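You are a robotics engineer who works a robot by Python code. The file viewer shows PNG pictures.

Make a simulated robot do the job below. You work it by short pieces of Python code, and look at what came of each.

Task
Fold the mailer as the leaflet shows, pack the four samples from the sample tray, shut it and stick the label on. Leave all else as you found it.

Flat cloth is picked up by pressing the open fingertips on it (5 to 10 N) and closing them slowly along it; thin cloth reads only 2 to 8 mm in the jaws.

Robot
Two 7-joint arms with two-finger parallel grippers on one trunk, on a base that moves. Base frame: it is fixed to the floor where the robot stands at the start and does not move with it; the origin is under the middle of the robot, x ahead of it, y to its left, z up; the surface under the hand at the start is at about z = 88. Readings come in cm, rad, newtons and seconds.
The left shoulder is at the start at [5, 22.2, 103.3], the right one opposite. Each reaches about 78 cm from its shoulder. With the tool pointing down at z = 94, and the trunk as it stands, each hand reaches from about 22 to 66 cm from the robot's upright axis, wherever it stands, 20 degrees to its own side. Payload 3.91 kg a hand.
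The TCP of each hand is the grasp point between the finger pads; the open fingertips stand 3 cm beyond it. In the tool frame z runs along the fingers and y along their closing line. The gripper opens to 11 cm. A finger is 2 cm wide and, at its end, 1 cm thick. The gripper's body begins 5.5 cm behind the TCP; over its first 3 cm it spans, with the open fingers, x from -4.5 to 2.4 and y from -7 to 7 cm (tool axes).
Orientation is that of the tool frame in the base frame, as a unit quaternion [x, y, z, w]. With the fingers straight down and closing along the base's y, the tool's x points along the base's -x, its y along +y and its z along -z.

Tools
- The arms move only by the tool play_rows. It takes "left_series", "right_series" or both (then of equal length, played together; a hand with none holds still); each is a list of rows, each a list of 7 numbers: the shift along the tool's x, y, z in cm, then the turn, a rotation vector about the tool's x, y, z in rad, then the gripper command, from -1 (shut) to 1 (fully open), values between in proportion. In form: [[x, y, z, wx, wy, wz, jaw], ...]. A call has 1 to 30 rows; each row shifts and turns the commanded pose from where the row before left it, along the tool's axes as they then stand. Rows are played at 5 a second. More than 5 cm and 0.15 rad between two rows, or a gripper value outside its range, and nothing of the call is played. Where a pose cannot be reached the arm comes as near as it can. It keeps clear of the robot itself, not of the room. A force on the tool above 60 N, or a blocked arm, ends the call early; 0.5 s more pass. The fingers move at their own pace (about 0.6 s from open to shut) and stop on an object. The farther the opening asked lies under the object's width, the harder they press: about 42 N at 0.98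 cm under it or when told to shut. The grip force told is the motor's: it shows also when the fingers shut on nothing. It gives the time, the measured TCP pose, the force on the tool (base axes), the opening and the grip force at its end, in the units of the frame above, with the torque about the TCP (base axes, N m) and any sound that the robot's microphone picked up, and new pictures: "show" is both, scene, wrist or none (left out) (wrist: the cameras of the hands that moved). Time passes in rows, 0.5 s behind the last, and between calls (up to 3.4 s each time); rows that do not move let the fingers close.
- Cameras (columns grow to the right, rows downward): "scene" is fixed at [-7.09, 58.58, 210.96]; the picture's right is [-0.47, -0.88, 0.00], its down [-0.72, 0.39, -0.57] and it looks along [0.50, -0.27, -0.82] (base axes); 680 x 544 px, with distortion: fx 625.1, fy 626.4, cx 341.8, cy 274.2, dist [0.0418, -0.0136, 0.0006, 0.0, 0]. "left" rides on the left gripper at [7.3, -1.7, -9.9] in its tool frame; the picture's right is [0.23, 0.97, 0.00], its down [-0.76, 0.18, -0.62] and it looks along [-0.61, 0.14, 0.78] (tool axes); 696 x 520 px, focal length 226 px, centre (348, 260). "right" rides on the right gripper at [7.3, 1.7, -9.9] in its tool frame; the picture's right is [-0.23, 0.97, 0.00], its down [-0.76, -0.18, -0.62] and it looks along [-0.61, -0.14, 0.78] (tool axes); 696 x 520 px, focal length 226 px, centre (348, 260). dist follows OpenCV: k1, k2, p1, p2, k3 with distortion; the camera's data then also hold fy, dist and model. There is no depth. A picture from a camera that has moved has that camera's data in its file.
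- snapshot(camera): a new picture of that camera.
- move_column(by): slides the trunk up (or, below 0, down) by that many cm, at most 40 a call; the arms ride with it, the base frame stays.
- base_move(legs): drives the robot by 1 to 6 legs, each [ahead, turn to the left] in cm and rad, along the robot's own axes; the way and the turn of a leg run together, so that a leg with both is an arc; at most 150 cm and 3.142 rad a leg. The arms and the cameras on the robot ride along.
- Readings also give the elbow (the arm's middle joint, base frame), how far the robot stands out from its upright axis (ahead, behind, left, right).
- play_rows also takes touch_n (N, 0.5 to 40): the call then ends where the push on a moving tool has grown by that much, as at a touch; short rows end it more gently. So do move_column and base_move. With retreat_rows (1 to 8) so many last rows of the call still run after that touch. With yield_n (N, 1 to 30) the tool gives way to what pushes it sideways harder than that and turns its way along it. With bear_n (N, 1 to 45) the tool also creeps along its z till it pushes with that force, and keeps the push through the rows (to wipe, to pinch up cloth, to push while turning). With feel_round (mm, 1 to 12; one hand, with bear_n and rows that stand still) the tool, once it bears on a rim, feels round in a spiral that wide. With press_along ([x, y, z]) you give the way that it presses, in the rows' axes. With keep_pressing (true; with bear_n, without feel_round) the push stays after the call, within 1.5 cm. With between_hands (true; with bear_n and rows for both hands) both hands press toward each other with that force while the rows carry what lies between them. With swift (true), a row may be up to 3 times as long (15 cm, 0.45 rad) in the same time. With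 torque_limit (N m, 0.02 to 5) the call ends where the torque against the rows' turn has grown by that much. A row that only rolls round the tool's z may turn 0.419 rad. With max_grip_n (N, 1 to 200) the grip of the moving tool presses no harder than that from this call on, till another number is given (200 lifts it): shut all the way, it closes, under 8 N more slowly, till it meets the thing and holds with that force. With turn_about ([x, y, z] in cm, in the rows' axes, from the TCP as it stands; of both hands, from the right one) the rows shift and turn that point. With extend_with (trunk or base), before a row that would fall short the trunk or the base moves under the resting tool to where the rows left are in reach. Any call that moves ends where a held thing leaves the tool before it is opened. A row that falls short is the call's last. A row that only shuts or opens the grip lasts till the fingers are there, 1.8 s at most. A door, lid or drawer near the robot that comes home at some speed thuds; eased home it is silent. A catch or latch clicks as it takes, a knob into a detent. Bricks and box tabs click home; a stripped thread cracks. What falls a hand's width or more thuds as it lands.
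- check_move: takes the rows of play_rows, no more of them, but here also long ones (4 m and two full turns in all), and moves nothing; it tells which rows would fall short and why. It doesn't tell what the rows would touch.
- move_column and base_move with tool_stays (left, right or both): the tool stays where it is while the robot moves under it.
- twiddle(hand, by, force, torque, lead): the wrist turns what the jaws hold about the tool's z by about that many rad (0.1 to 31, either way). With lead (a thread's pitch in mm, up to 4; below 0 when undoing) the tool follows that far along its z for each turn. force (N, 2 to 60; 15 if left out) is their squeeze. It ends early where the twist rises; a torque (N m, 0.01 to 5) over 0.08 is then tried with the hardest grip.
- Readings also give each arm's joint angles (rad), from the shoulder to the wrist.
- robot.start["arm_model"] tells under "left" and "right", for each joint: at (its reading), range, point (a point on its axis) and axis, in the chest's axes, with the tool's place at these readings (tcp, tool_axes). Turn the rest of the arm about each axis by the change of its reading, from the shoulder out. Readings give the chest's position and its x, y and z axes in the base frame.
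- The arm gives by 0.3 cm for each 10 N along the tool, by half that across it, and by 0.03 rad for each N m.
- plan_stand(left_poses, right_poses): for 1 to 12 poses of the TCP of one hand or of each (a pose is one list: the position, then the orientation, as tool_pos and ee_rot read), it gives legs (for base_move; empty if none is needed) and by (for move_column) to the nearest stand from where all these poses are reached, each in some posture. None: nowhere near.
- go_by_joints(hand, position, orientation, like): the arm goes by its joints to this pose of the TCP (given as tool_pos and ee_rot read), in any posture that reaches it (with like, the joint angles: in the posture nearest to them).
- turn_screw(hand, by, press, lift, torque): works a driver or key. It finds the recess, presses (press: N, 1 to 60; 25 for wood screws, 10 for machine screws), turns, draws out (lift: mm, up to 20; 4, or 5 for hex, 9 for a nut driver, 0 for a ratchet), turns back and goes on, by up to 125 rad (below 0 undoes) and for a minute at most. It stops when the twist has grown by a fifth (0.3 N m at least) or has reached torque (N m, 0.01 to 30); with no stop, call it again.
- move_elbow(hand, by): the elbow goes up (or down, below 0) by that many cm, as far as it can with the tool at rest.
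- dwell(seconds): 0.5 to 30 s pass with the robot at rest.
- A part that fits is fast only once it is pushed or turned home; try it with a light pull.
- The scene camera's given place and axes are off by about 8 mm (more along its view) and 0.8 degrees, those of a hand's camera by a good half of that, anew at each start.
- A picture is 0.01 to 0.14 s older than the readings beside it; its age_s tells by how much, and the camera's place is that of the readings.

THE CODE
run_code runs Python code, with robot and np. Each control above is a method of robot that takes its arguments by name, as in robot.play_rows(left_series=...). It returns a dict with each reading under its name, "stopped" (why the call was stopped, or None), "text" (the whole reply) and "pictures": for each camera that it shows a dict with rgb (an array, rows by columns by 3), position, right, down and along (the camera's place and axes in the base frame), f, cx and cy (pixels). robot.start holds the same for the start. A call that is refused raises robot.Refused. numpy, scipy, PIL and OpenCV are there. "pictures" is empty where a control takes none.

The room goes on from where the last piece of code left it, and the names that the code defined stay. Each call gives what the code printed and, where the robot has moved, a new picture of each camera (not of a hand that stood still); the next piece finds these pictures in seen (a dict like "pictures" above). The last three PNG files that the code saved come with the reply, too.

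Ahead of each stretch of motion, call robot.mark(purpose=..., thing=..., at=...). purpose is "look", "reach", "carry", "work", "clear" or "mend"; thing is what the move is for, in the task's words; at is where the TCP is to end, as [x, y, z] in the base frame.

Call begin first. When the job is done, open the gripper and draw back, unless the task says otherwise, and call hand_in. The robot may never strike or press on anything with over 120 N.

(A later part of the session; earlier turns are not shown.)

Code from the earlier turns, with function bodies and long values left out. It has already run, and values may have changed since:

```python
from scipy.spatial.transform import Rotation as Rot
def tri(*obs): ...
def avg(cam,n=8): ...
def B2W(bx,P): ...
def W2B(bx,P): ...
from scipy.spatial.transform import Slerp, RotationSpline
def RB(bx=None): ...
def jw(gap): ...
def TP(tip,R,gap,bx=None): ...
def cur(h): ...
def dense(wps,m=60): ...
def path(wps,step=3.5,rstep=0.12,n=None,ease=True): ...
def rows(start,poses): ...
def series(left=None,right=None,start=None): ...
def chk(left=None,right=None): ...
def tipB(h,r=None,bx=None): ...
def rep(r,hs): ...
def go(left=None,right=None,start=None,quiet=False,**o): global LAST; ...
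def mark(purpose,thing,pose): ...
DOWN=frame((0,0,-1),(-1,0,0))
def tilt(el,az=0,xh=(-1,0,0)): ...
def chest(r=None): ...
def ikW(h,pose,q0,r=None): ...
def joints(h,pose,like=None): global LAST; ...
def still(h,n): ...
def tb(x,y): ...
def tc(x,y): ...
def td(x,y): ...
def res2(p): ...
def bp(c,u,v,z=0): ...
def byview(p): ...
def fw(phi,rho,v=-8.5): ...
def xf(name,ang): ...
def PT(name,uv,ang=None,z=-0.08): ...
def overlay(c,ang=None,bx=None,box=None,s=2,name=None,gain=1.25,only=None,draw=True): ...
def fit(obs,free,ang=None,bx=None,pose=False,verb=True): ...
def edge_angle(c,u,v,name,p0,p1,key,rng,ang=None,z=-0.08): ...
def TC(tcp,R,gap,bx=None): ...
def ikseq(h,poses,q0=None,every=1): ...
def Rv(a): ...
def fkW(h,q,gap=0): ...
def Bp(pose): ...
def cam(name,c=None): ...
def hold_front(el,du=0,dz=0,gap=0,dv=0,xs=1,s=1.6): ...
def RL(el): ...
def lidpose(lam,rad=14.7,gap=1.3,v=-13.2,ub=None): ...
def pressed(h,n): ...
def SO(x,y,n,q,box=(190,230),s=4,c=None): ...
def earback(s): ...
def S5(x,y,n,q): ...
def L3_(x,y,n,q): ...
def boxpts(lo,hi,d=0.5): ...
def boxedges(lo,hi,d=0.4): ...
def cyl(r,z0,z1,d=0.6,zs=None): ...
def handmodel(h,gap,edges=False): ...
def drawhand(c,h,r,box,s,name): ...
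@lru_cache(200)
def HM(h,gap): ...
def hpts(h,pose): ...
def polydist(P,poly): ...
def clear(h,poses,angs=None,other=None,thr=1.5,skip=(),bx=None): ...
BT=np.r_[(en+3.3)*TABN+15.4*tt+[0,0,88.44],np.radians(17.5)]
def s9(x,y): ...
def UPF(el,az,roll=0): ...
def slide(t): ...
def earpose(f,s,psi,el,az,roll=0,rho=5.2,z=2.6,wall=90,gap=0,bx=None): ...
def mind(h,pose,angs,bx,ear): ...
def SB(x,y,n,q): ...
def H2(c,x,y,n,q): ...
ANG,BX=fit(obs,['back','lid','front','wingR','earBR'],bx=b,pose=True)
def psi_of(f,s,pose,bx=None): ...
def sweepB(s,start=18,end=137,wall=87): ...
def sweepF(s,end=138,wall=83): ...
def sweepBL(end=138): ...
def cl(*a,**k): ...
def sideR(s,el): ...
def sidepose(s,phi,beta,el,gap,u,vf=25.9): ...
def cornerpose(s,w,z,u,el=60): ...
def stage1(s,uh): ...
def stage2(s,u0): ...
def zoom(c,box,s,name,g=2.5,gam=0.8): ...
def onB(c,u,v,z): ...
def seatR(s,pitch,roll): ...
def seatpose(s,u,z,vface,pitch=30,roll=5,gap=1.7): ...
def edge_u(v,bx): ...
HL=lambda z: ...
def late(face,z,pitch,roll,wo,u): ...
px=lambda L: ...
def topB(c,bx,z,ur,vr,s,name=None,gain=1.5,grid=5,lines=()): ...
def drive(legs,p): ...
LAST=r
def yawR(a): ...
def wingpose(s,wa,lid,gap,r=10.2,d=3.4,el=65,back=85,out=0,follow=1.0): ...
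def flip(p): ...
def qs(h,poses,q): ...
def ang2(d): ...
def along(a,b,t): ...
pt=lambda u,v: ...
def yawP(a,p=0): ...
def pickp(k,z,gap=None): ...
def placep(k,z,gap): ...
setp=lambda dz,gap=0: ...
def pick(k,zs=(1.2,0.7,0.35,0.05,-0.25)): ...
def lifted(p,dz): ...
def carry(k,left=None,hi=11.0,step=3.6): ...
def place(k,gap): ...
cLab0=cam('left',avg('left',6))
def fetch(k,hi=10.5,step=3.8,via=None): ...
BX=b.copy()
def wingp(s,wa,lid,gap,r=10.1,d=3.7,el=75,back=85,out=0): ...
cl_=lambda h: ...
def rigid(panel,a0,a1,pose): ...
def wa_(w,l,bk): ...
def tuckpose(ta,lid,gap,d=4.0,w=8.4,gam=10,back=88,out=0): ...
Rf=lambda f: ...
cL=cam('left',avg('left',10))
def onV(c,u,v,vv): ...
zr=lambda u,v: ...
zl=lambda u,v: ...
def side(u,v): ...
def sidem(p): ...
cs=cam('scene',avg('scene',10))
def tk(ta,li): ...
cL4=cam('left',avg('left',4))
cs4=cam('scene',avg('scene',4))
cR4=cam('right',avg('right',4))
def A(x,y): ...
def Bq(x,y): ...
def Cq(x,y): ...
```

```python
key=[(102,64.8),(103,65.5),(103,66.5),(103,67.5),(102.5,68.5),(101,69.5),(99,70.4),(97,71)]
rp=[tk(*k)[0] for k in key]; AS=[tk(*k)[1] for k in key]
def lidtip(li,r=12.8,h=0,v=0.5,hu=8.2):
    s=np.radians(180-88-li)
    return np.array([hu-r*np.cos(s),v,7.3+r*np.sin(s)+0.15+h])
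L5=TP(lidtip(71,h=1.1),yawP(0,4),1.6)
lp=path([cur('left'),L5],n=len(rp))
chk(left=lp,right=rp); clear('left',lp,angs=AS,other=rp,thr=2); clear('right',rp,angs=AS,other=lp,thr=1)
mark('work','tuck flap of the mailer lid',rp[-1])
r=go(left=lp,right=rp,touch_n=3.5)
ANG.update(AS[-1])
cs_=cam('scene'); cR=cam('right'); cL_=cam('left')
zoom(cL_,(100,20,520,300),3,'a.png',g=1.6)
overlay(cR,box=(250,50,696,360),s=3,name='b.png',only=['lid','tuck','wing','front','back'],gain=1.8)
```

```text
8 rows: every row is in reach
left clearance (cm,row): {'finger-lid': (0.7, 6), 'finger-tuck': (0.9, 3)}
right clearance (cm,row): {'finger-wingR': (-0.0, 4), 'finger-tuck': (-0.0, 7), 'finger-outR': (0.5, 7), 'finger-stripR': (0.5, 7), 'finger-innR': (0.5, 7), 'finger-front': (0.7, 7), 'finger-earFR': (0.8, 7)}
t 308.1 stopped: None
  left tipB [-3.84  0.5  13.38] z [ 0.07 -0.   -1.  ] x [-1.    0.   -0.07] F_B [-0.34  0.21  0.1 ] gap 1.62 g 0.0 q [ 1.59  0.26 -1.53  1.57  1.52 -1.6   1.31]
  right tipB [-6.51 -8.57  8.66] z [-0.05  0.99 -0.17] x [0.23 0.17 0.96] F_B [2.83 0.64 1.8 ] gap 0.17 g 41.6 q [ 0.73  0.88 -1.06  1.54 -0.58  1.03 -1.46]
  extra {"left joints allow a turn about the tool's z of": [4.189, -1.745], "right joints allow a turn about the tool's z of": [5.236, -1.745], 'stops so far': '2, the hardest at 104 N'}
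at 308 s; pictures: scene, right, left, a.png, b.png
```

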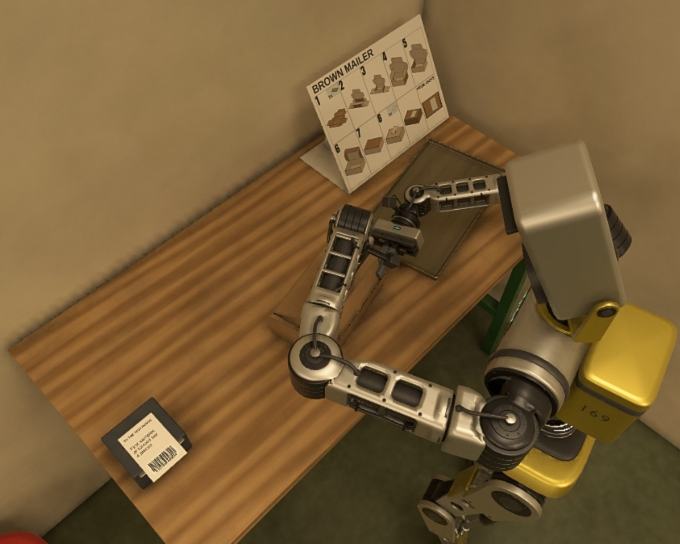

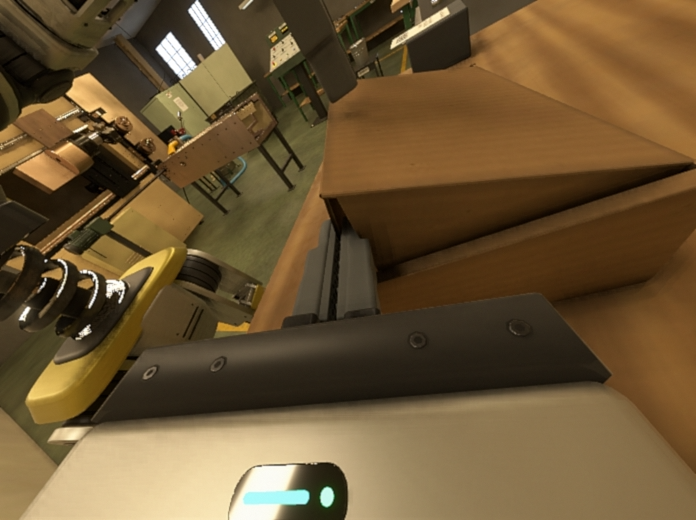

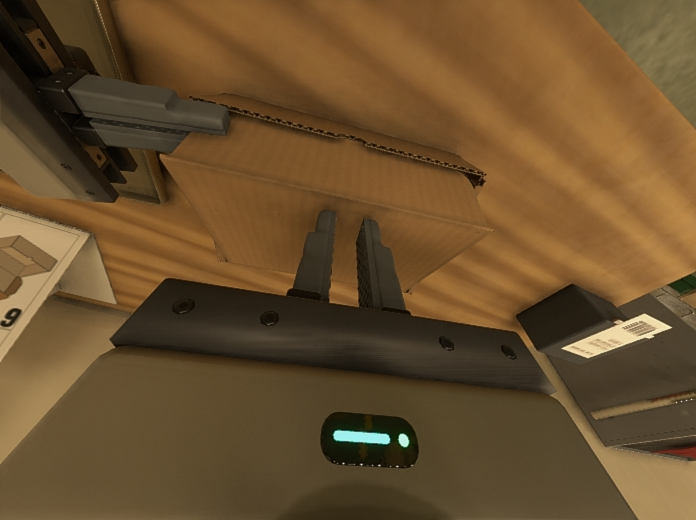

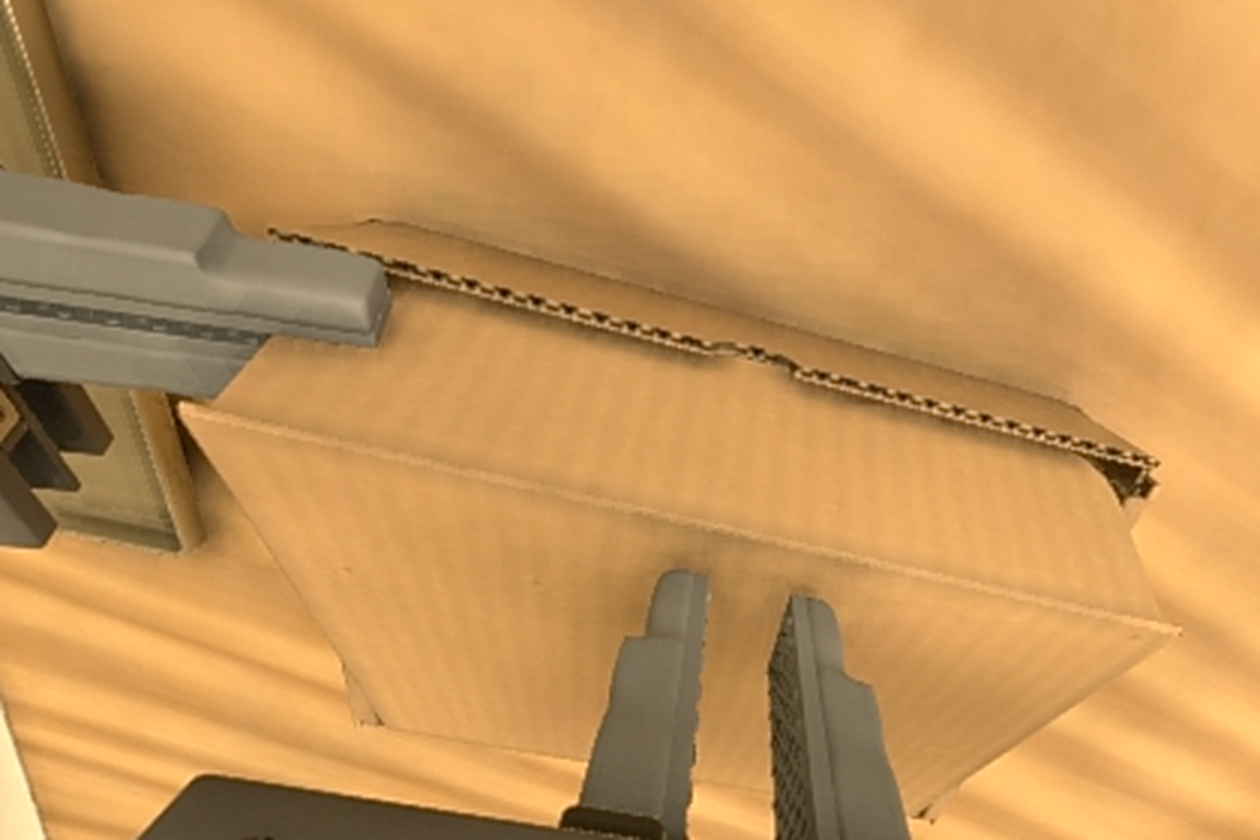

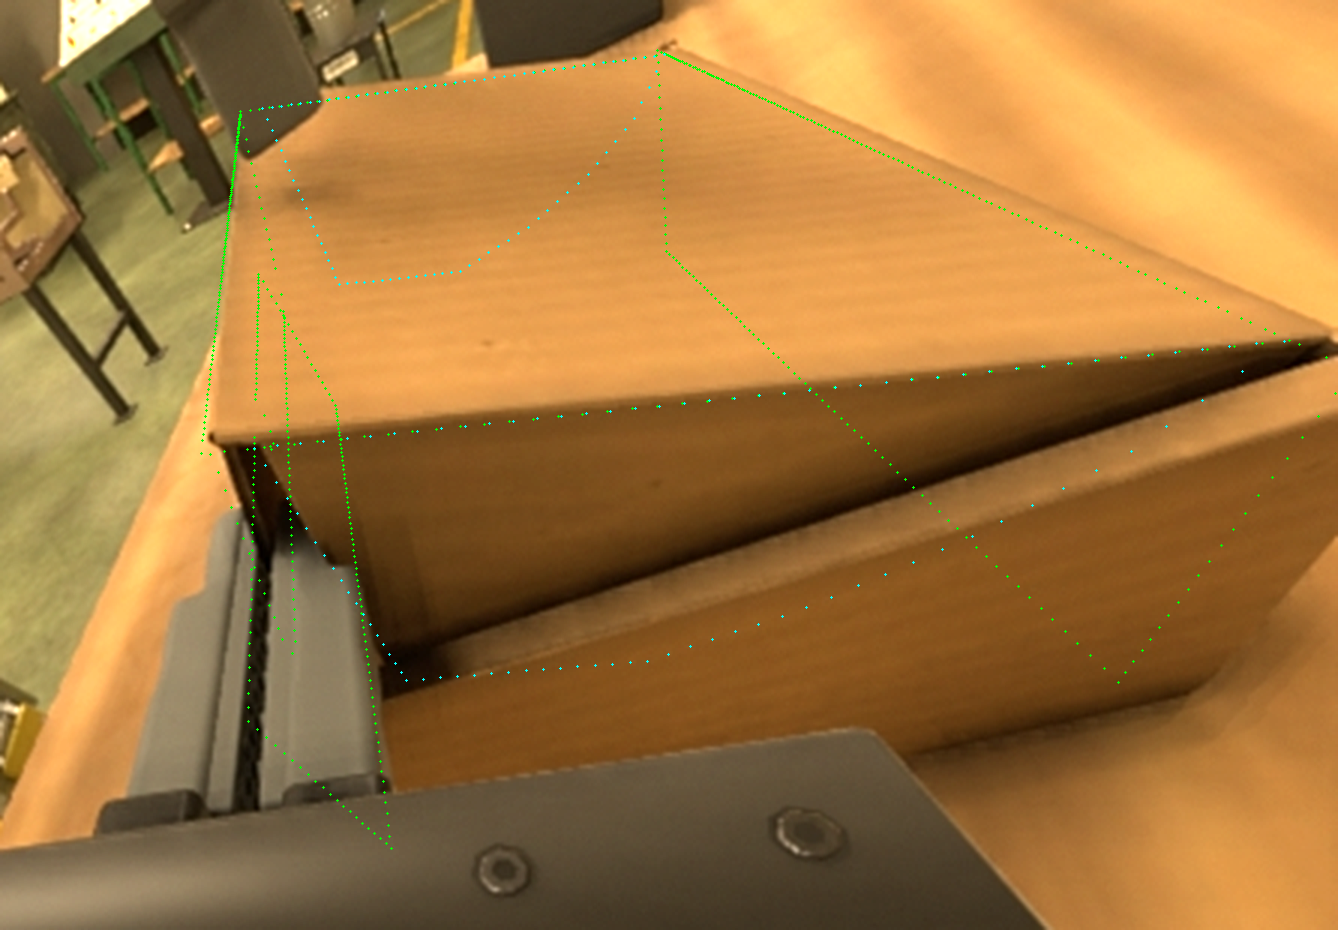

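```python
Lc=cur('left')
dn=[lifted(Lc,-0.25*(i+1)) for i in range(6)]
mark('work','mailer lid',dn[-1])
r=go(left=dn,touch_n=1.5)
```

```text
t 309.7 stopped: stopped in row 5 (left hand): the force on the tool changed by as much as was asked; the commanded pose now lies on the row's line, as far along as the tool got
  left tipB [-4.01  0.45 12.53] z [ 0.07 -0.   -1.  ] x [-1.    0.   -0.07] F_B [ 0.03 -0.14  0.2 ] gap 1.62 g 0.0 q [ 1.57  0.26 -1.54  1.57  1.51 -1.59  1.32]
  extra {"left joints allow a turn about the tool's z of": [4.189, -1.745], 'stops so far': '2, the hardest at 104 N', 'stopped in row 5 (left hand)': "the force on the tool changed by as much as was asked; the commanded pose now lies on the row's line, as far along as the tool got"}
at 310 s; pictures: scene, left
```

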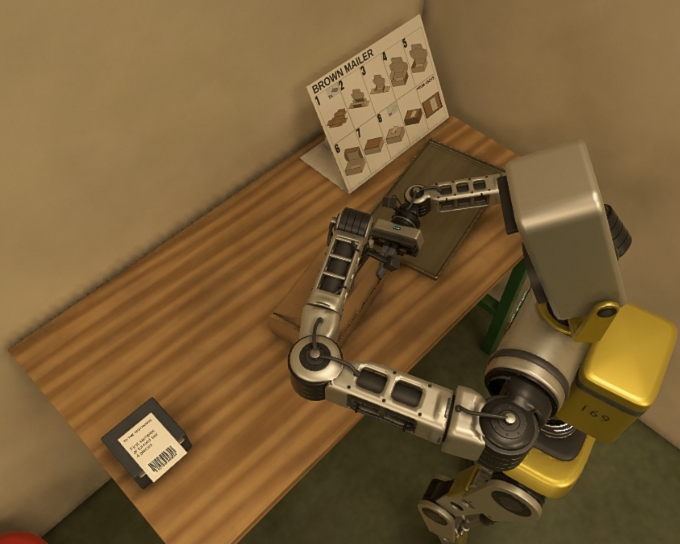

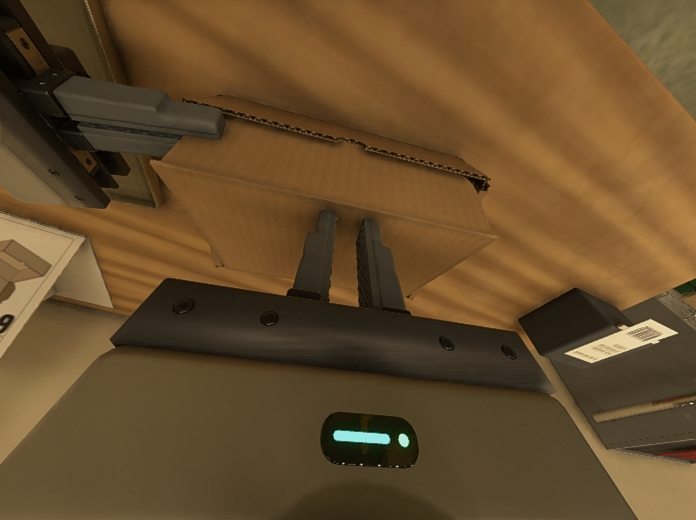

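```python
Rc=cur('right')
Ro=(Rc[0],Rc[1],jw(0.95))
R1=(Rc[0]-4.5*Rc[1][:,2]+[0,0,0.3],Rc[1],jw(0.95))
rp=[Ro]+path([Ro,R1],n=4)
chk(right=rp)
mark('clear','tuck flap of the mailer lid',R1)
r=go(right=rp,touch_n=6)
cR=cam('right'); cL_=cam('left')
zoom(cL_,(100,20,520,300),3,'a.png',g=1.6)
```

```text
5 rows: every row is in reach
t 311.7 stopped: stopped in row 4 (right hand): the force on the tool changed by as much as was asked; the commanded pose now lies on the row's line, as far along as the tool got
  right tipB [ -6.5  -10.19   9.11] z [-0.04  0.99 -0.17] x [0.23 0.17 0.96] F_B [ 1.01 -1.42  0.4 ] gap 0.93 g 0.1 q [ 0.72  0.91 -1.04  1.53 -0.56  1.07 -1.47]
  extra {"right joints allow a turn about the tool's z of": [5.236, -1.745], 'stops so far': '2, the hardest at 104 N', 'stopped in row 4 (right hand)': "the force on the tool changed by as much as was asked; the commanded pose now lies on the row's line, as far along as the tool got"}
at 312 s; pictures: scene, right, a.png
```

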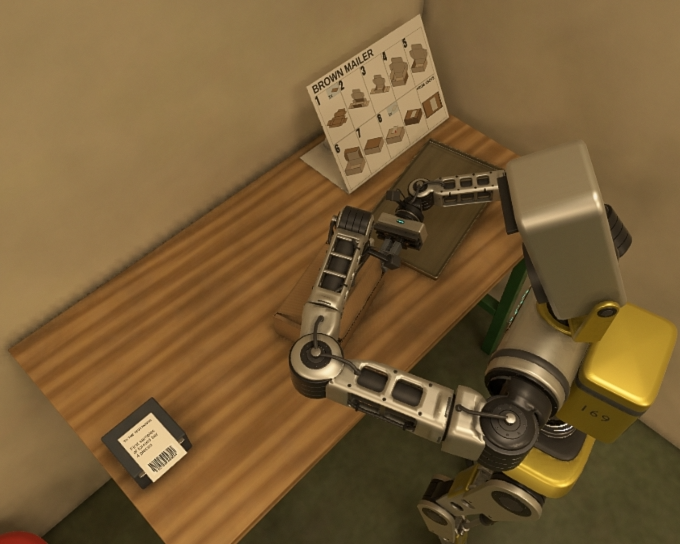

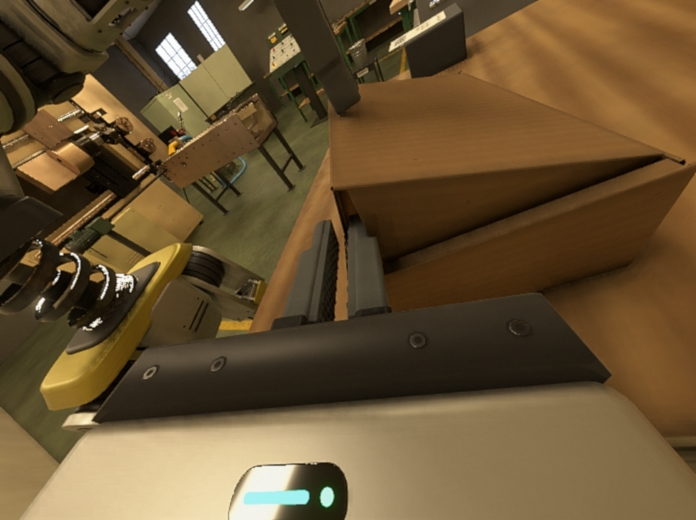

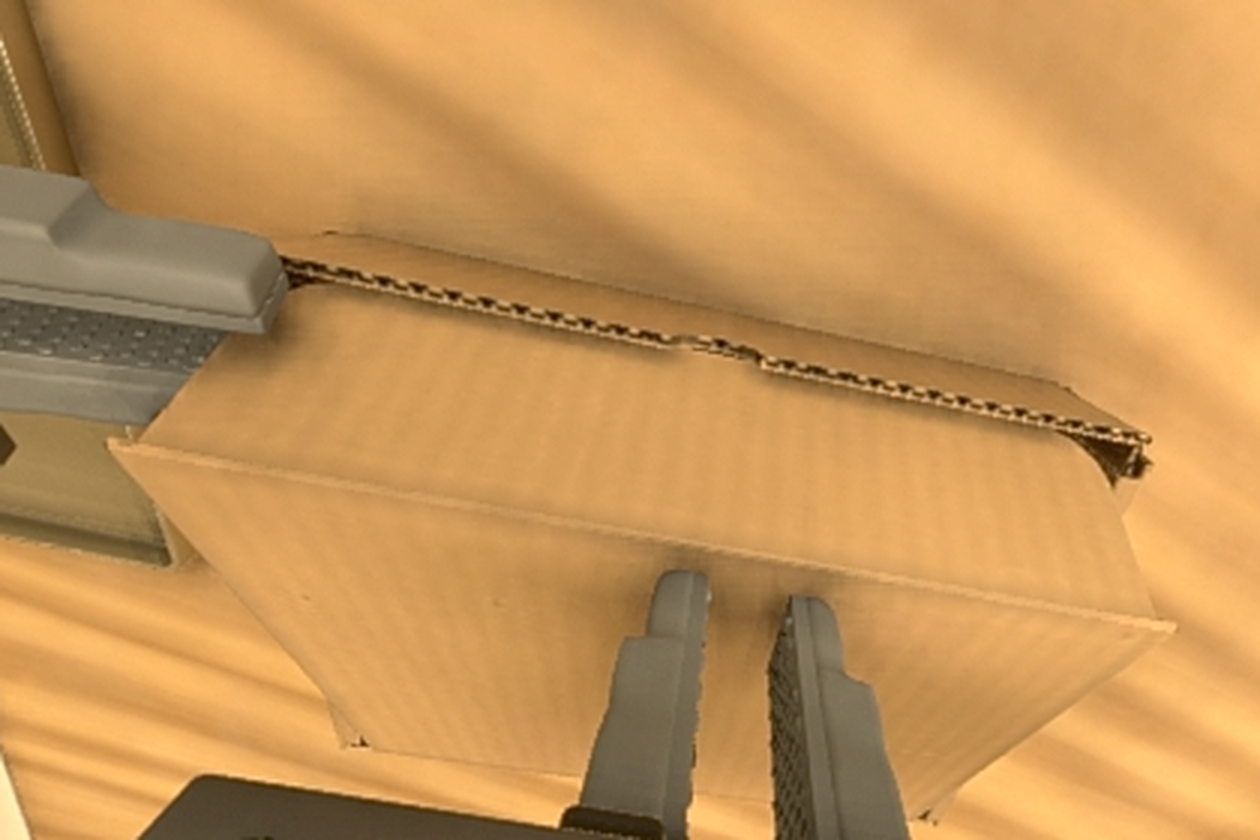

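```python
cR4=cam('right',avg('right',4)); cL4=cam('left',avg('left',4))
zoom(cR4,(290,170,450,330),7,'a.png',g=3.0,gam=0.7)
zoom(cL4,(100,60,260,200),7,'b.png',g=2.0,gam=0.8)
def Z(x,y): return (100+x/3-0.5,20+y/3-0.5)
print('wall top',[np.round(onB(cL4,*Z(*p),7.35),2).tolist() for p in[(290,268),(670,345),(762,362),(1150,440)]])
print('back corners',[np.round(onB(cL4,*Z(*p),7.35),2).tolist() for p in[(345,745),(935,820)]])
print({k:LAST[k] for k in LAST if 'force' in k or 'torque' in k})
```

```text
wall top [[-7.27, -10.97, 7.35], [-7.68, -2.33, 7.35], [-7.82, -0.08, 7.35], [-8.32, 10.25, 7.35]]
back corners [[8.51, -12.21, 7.35], [7.35, 11.08, 7.35]]
{'left_contact_force': [0.0, 0.0, 1.2], 'left_ft_torque': [-0.04, 0.01, 0.02], 'left_gripper_force': 0.1, 'right_contact_force': [1.6, -0.7, 0.4], 'right_ft_torque': [0.02, 0.03, 0.0], 'right_gripper_force': 0.1}
at 312 s; pictures: a.png, b.png
```

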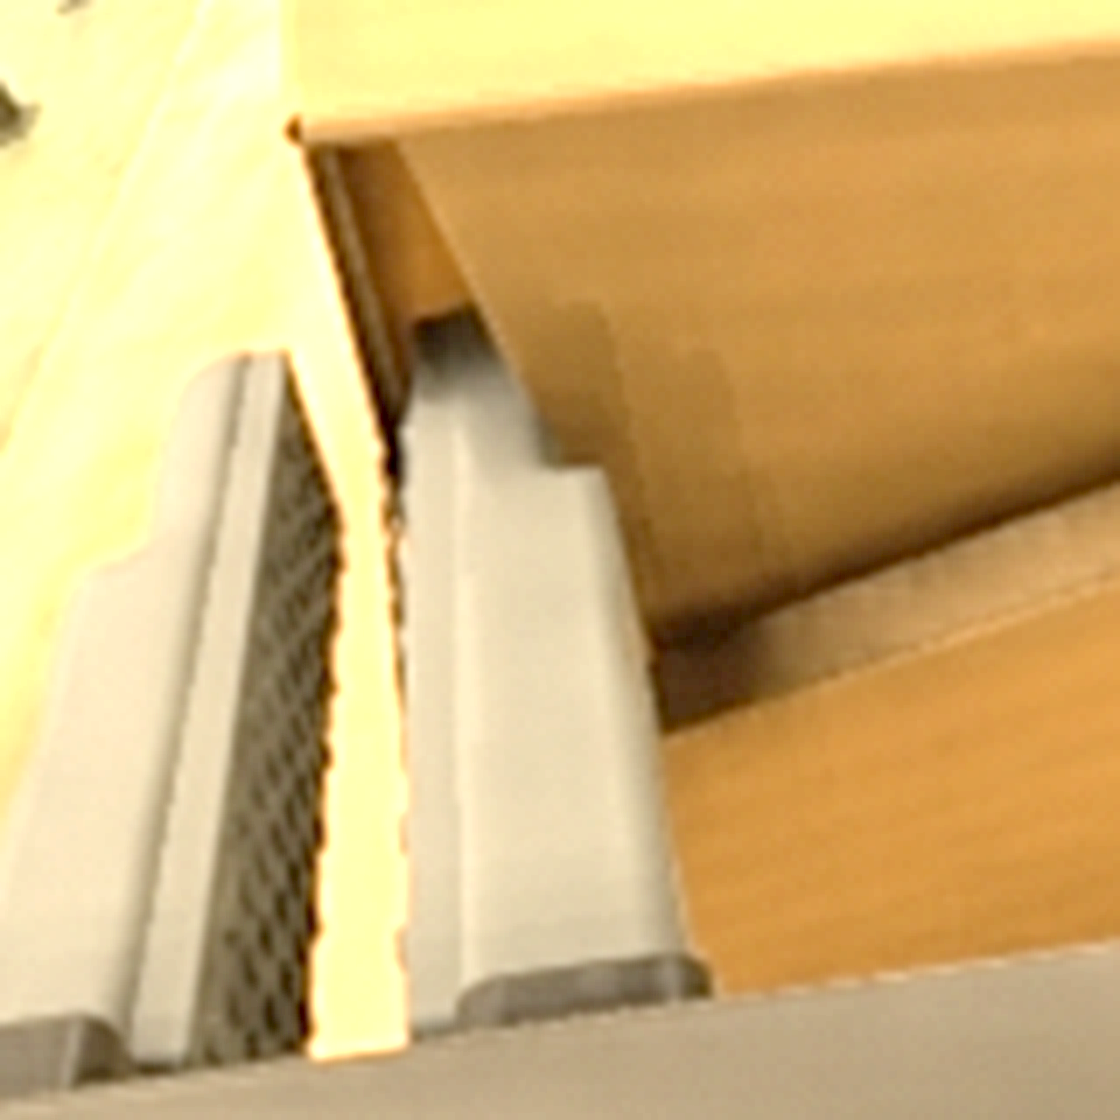

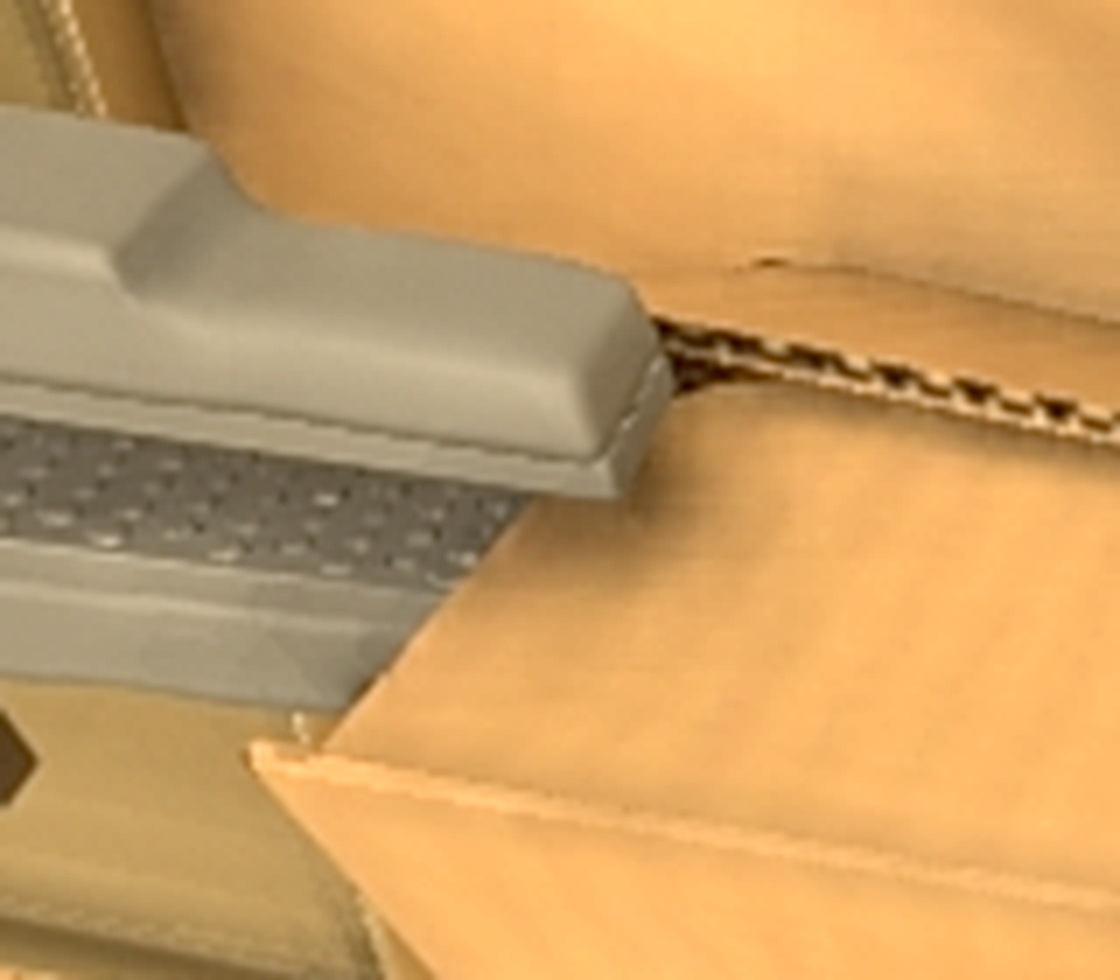

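```python
Rc=cur('right'); Rc=(Rc[0],Rc[1],jw(0.95))
def sh(p,d): return (p[0]+RB()@np.array(d,float),p[1],p[2])
rp=[sh(Rc,(-0.02,-0.35,-0.2)),sh(Rc,(-0.03,-0.9,-0.25)),sh(Rc,(-0.03,-1.6,-0.15)),sh(Rc,(-0.03,-2.6,0.15)),sh(Rc,(-0.03,-3.6,0.5))]
mark('clear','tuck flap of the mailer lid',rp[-1])
r=go(right=rp,touch_n=6)
cR4=cam('right',avg('right',3)); cL4=cam('left',avg('left',3)); cs4=cam('scene',avg('scene',3))
zoom(cL4,(100,20,520,320),3,'a.png',g=1.6)
```

```text
t 314.3 stopped: None
  right tipB [ -6.45 -13.69   9.57] z [-0.04  0.99 -0.17] x [0.23 0.17 0.96] F_B [ 0.31 -0.07  0.1 ] gap 0.93 g 0.0 q [ 0.71  0.96 -1.01  1.49 -0.53  1.16 -1.49]
  extra {"right joints allow a turn about the tool's z of": [5.236, -1.745], 'stops so far': '2, the hardest at 104 N'}
at 314 s; pictures: scene, right, a.png
```

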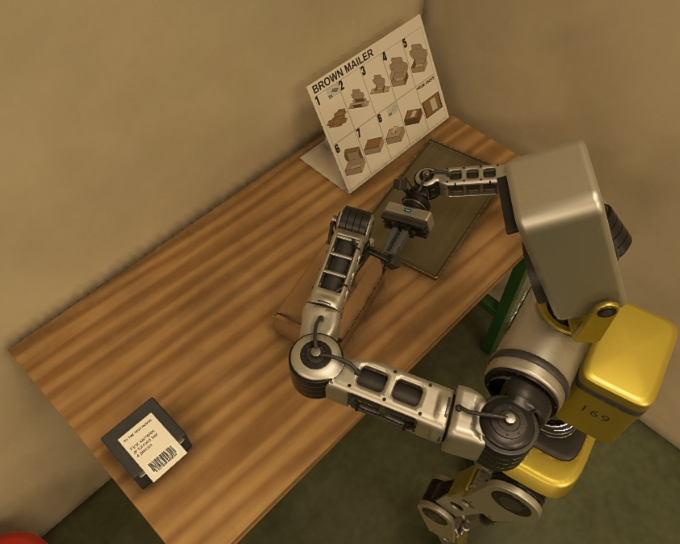

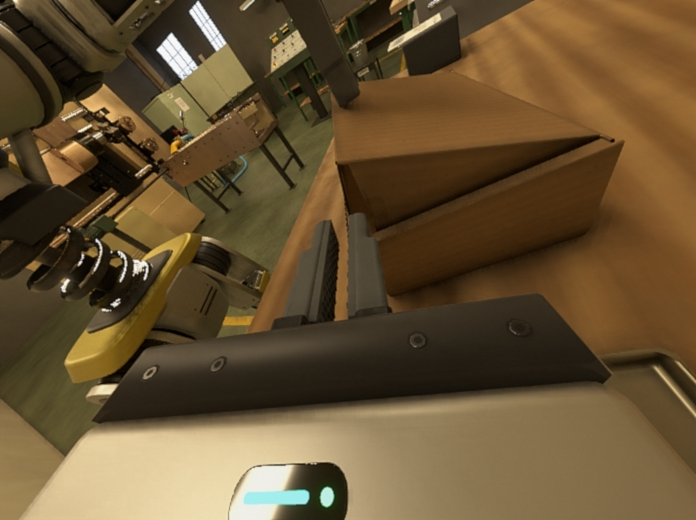

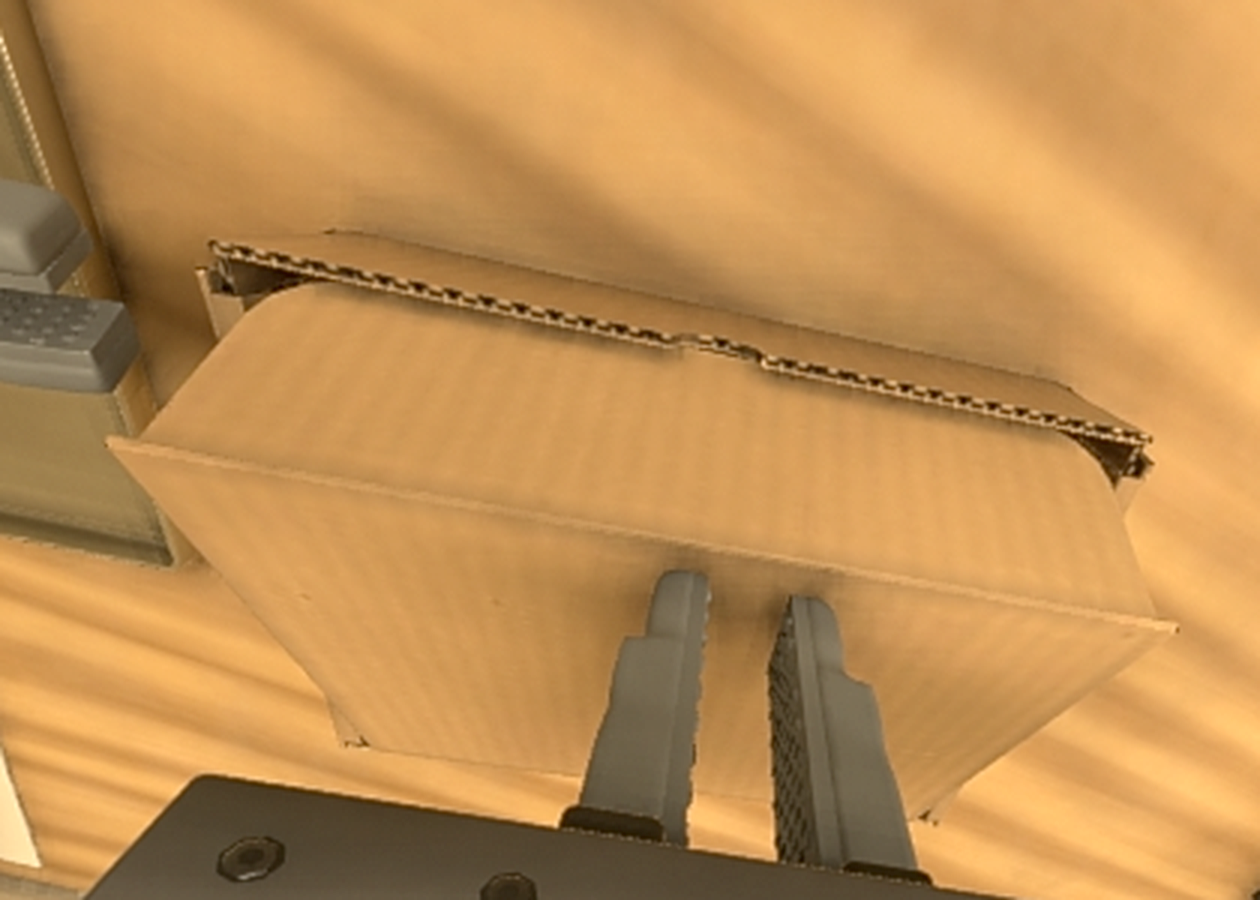

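```python
BXold=BX.copy()
BX[:2]=B2W(BXold,np.array([0.0,-0.55,0]))[:2]; BX[3]+=np.radians(2.85)
t0=tipB('left'); print(np.round(t0,2))
Rl=RB().T@cur('left')[1]
c0=t0+[-0.9,0,-0.05]; H=np.array([7.95,0,7.3]); rr=np.hypot(*(c0-H)[[0,2]]); s0=np.arctan2(c0[2]-H[2],H[0]-c0[0])
s1=np.radians(0.2)
wps=[]
for f in np.linspace(0,1,7):
    s=s0+(s1-s0)*f
    tip=np.array([H[0]-rr*np.cos(s)+0.9,t0[1],H[2]+rr*np.sin(s)+0.05])
    R=Slerp([0,1],Rot.from_matrix([Rl,DOWN]))(f).as_matrix()
    wps.append(TP(tip,R,1.6))
lp=path([cur('left')]+wps[1:],n=11)
chk(left=lp); print(np.round(tip,2))
mark('work','mailer lid',lp[-1])
r=go(left=lp,touch_n=10)
ANG.update(lid=92,tuck=88)
cR4=cam('right',avg('right',3)); cL4=cam('left',avg('left',3)); cs4=cam('scene',avg('scene',3))
zoom(cL4,(60,20,600,400),2,'a.png',g=1.6)
zoom(cR4,(290,40,696,320),3,'b.png',g=2.2)
```

```text
[-3.96  1.17 12.69]
11 rows: every row is in reach
[-5.03  1.17  7.4 ]
t 317.3 stopped: None
  left tipB [-4.95  0.87  7.46] z [-0. -0. -1.] x [-1.  0.  0.] F_B [0.44 0.31 1.6 ] gap 1.65 g 0.0 q [ 1.47  0.24 -1.57  1.54  1.48 -1.54  1.35]
  extra {"left joints allow a turn about the tool's z of": [4.363, -1.571], 'stops so far': '2, the hardest at 104 N'}
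at 317 s; pictures: scene, left, a.png, b.png
```

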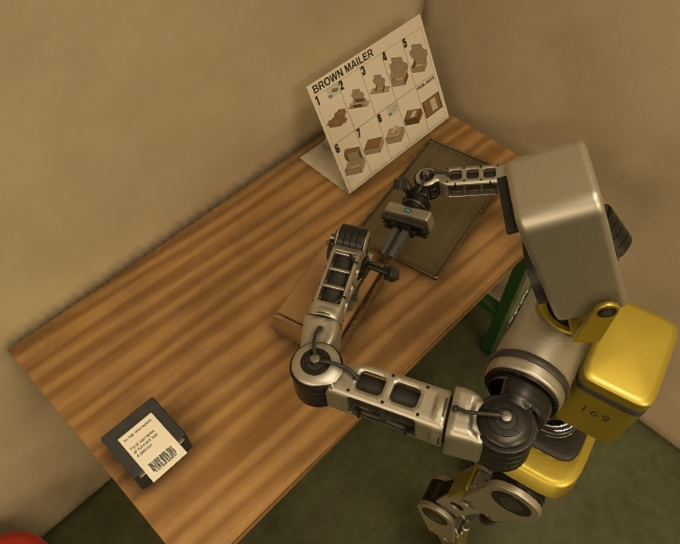

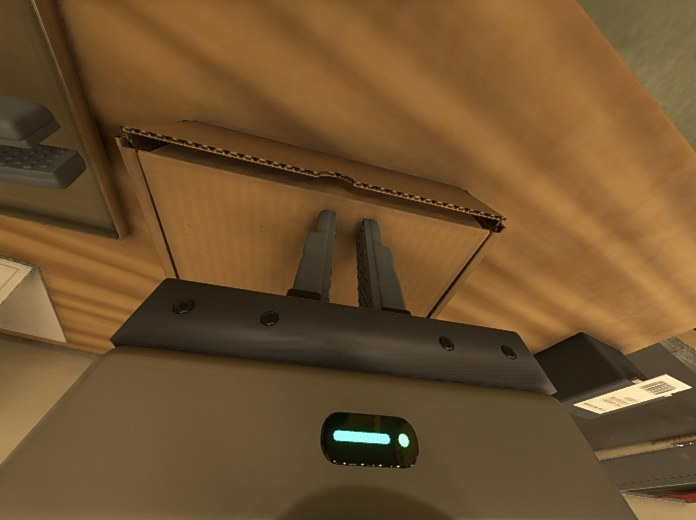

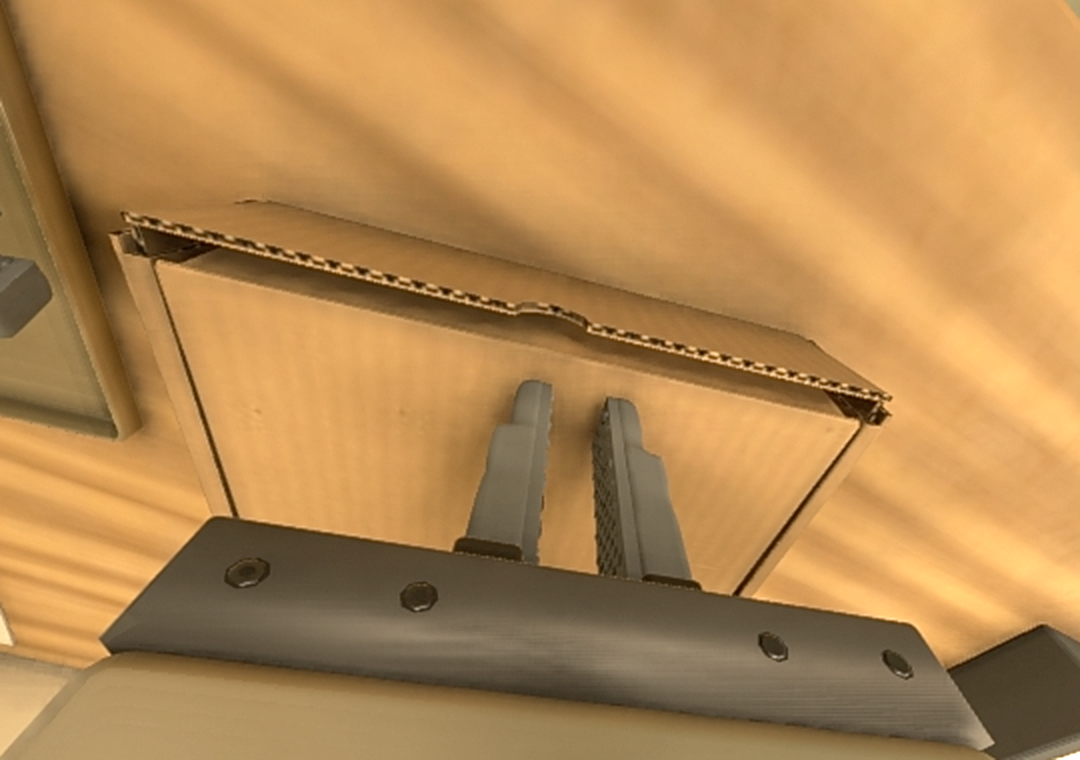

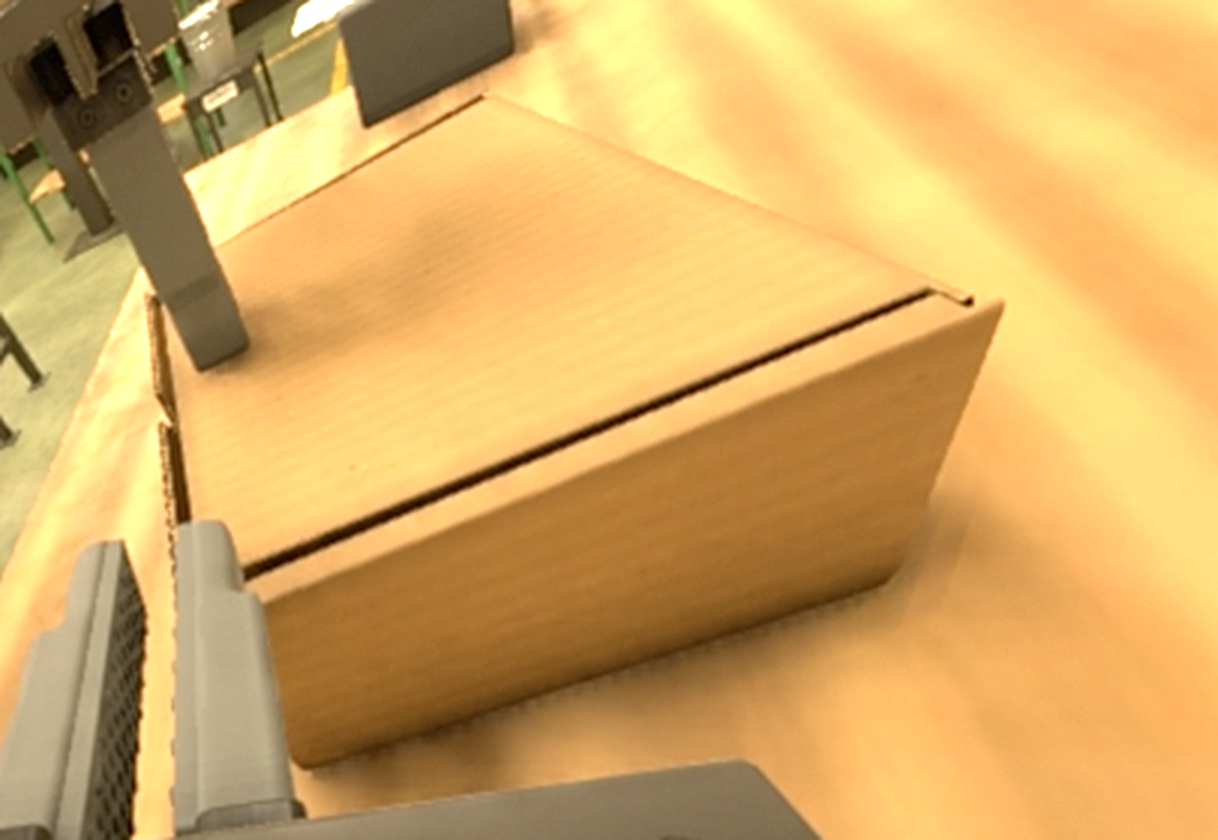

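```python
Lc=cur('left')
dn=[lifted(Lc,-0.17*(i+1)) for i in range(5)]
mark('work','mailer lid',dn[-1])
r=go(left=dn,touch_n=4)
cR4=cam('right',avg('right',3)); cL4=cam('left',avg('left',3))
zoom(cL4,(60,20,600,400),2,'a.png',g=1.6)
zoom(cR4,(290,40,696,320),3,'b.png',g=2.0)
```

```text
t 319.1 stopped: stopped in row 5 (left hand): the force on the tool changed by as much as was asked; the commanded pose now lies on the row's line, as far along as the tool got
  left tipB [-5.03  1.05  6.85] z [-0.   -0.01 -1.  ] x [-1.  0.  0.] F_B [-0.06  0.28  1.6 ] gap 1.65 g 0.0 q [ 1.46  0.25 -1.58  1.53  1.47 -1.53  1.35]
  extra {"left joints allow a turn about the tool's z of": [4.363, -1.571], 'stops so far': '2, the hardest at 104 N', 'stopped in row 5 (left hand)': "the force on the tool changed by as much as was asked; the commanded pose now lies on the row's line, as far along as the tool got"}
at 319 s; pictures: scene, left, a.png, b.png
```

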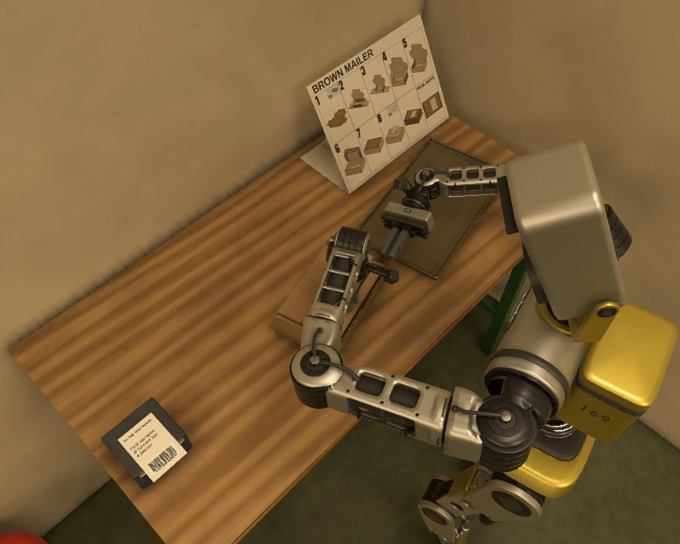

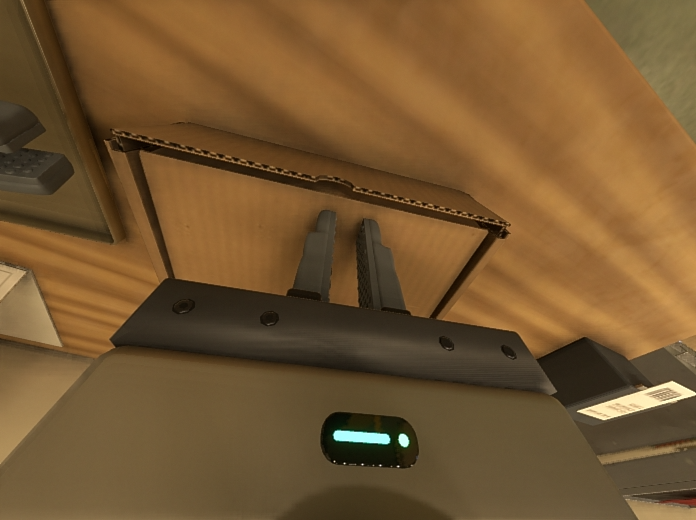

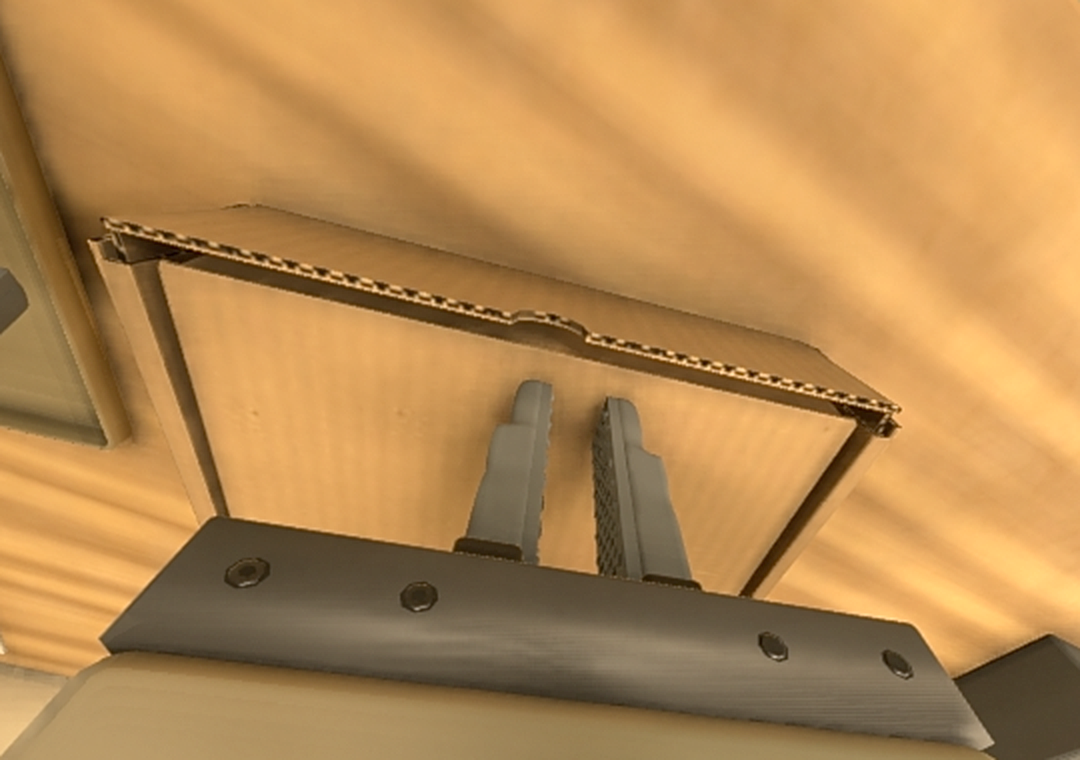

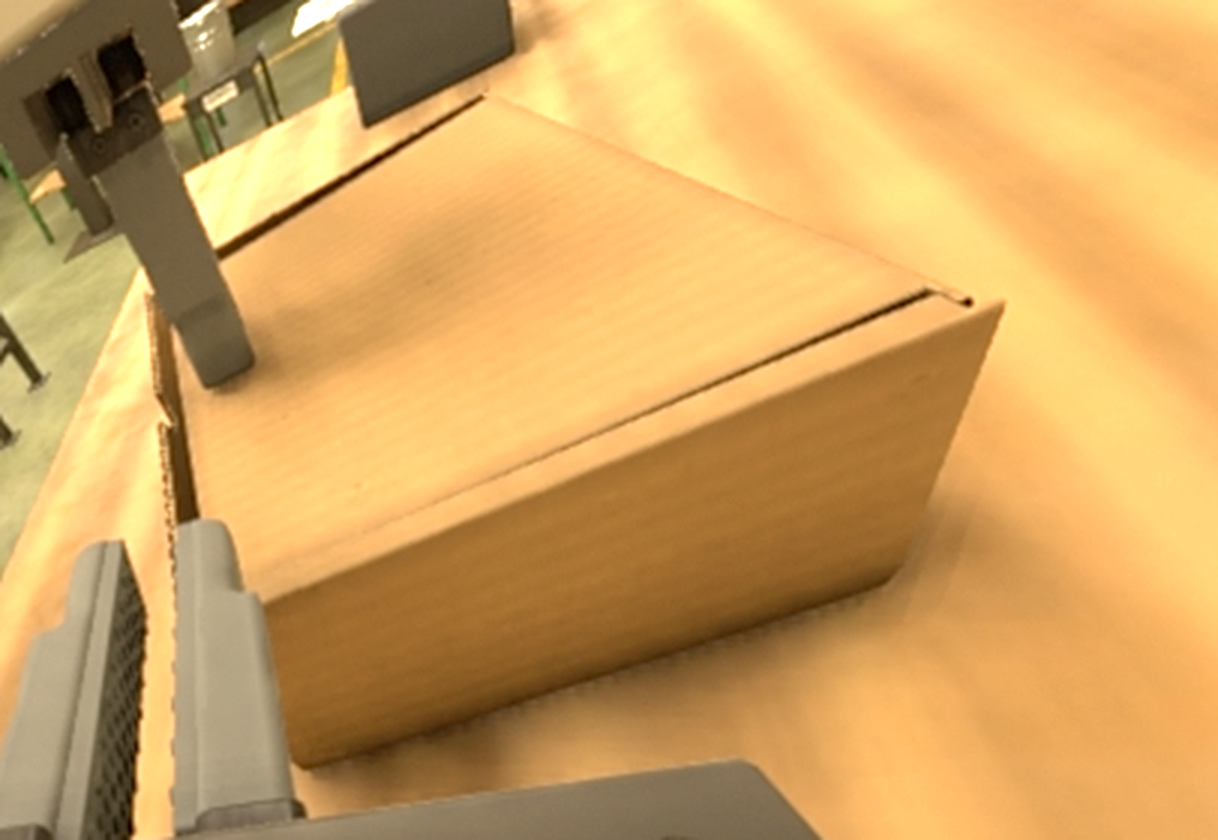

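```python
cs8=cam('scene',avg('scene',10))
zoom(cs8,(325,80,455,195),10,'a.png',g=1.5,gam=1.0)
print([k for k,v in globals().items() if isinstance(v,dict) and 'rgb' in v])
def zp(p,o,s): return (o[0]+p[0]/s-0.5,o[1]+p[1]/s-0.5)
O={'FL':[(cLab0,*zp((1005,101),(470,50),5)),(cs,*zp((573,878),(90,385),9)),(cL,*zp((945,556),(480,180),6))],
   'FR':[(cLab0,*zp((499,236),(470,50),5)),(cs,*zp((877,607),(90,385),9)),(cL,*zp((803,490),(480,180),6))],
   'BR':[(cLab0,*zp((331,802),(470,50),5)),(cs,*zp((551,248),(90,385),9)),(cL,*zp((228,422),(480,180),6))],
   'BL':[(cLab0,*zp((695,731),(470,50),5)),(cs,*zp((248,492),(90,385),9))]}
LC={}
for k,o in O.items():
    X,res=tri(*o); LC[k]=X; print(k,np.round(W2B(BT,X),2),res)
zoom(cs8,(90,385,210,500),9,'b.png',g=1.5,gam=1.0)
zoom(cL4,(520,320,696,450),7,'c.png',g=1.3,gam=0.9)
```

```text
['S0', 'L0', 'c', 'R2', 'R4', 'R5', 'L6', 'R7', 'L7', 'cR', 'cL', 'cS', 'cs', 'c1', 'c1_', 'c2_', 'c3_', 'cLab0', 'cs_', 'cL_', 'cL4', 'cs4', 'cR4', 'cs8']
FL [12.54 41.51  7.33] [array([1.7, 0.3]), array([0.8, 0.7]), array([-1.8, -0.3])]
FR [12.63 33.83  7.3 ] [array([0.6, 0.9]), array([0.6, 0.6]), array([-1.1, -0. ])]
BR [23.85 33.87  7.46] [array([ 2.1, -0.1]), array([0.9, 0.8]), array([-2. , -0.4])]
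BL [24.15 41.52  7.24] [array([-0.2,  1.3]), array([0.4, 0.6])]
at 319 s; pictures: a.png, b.png, c.png
```

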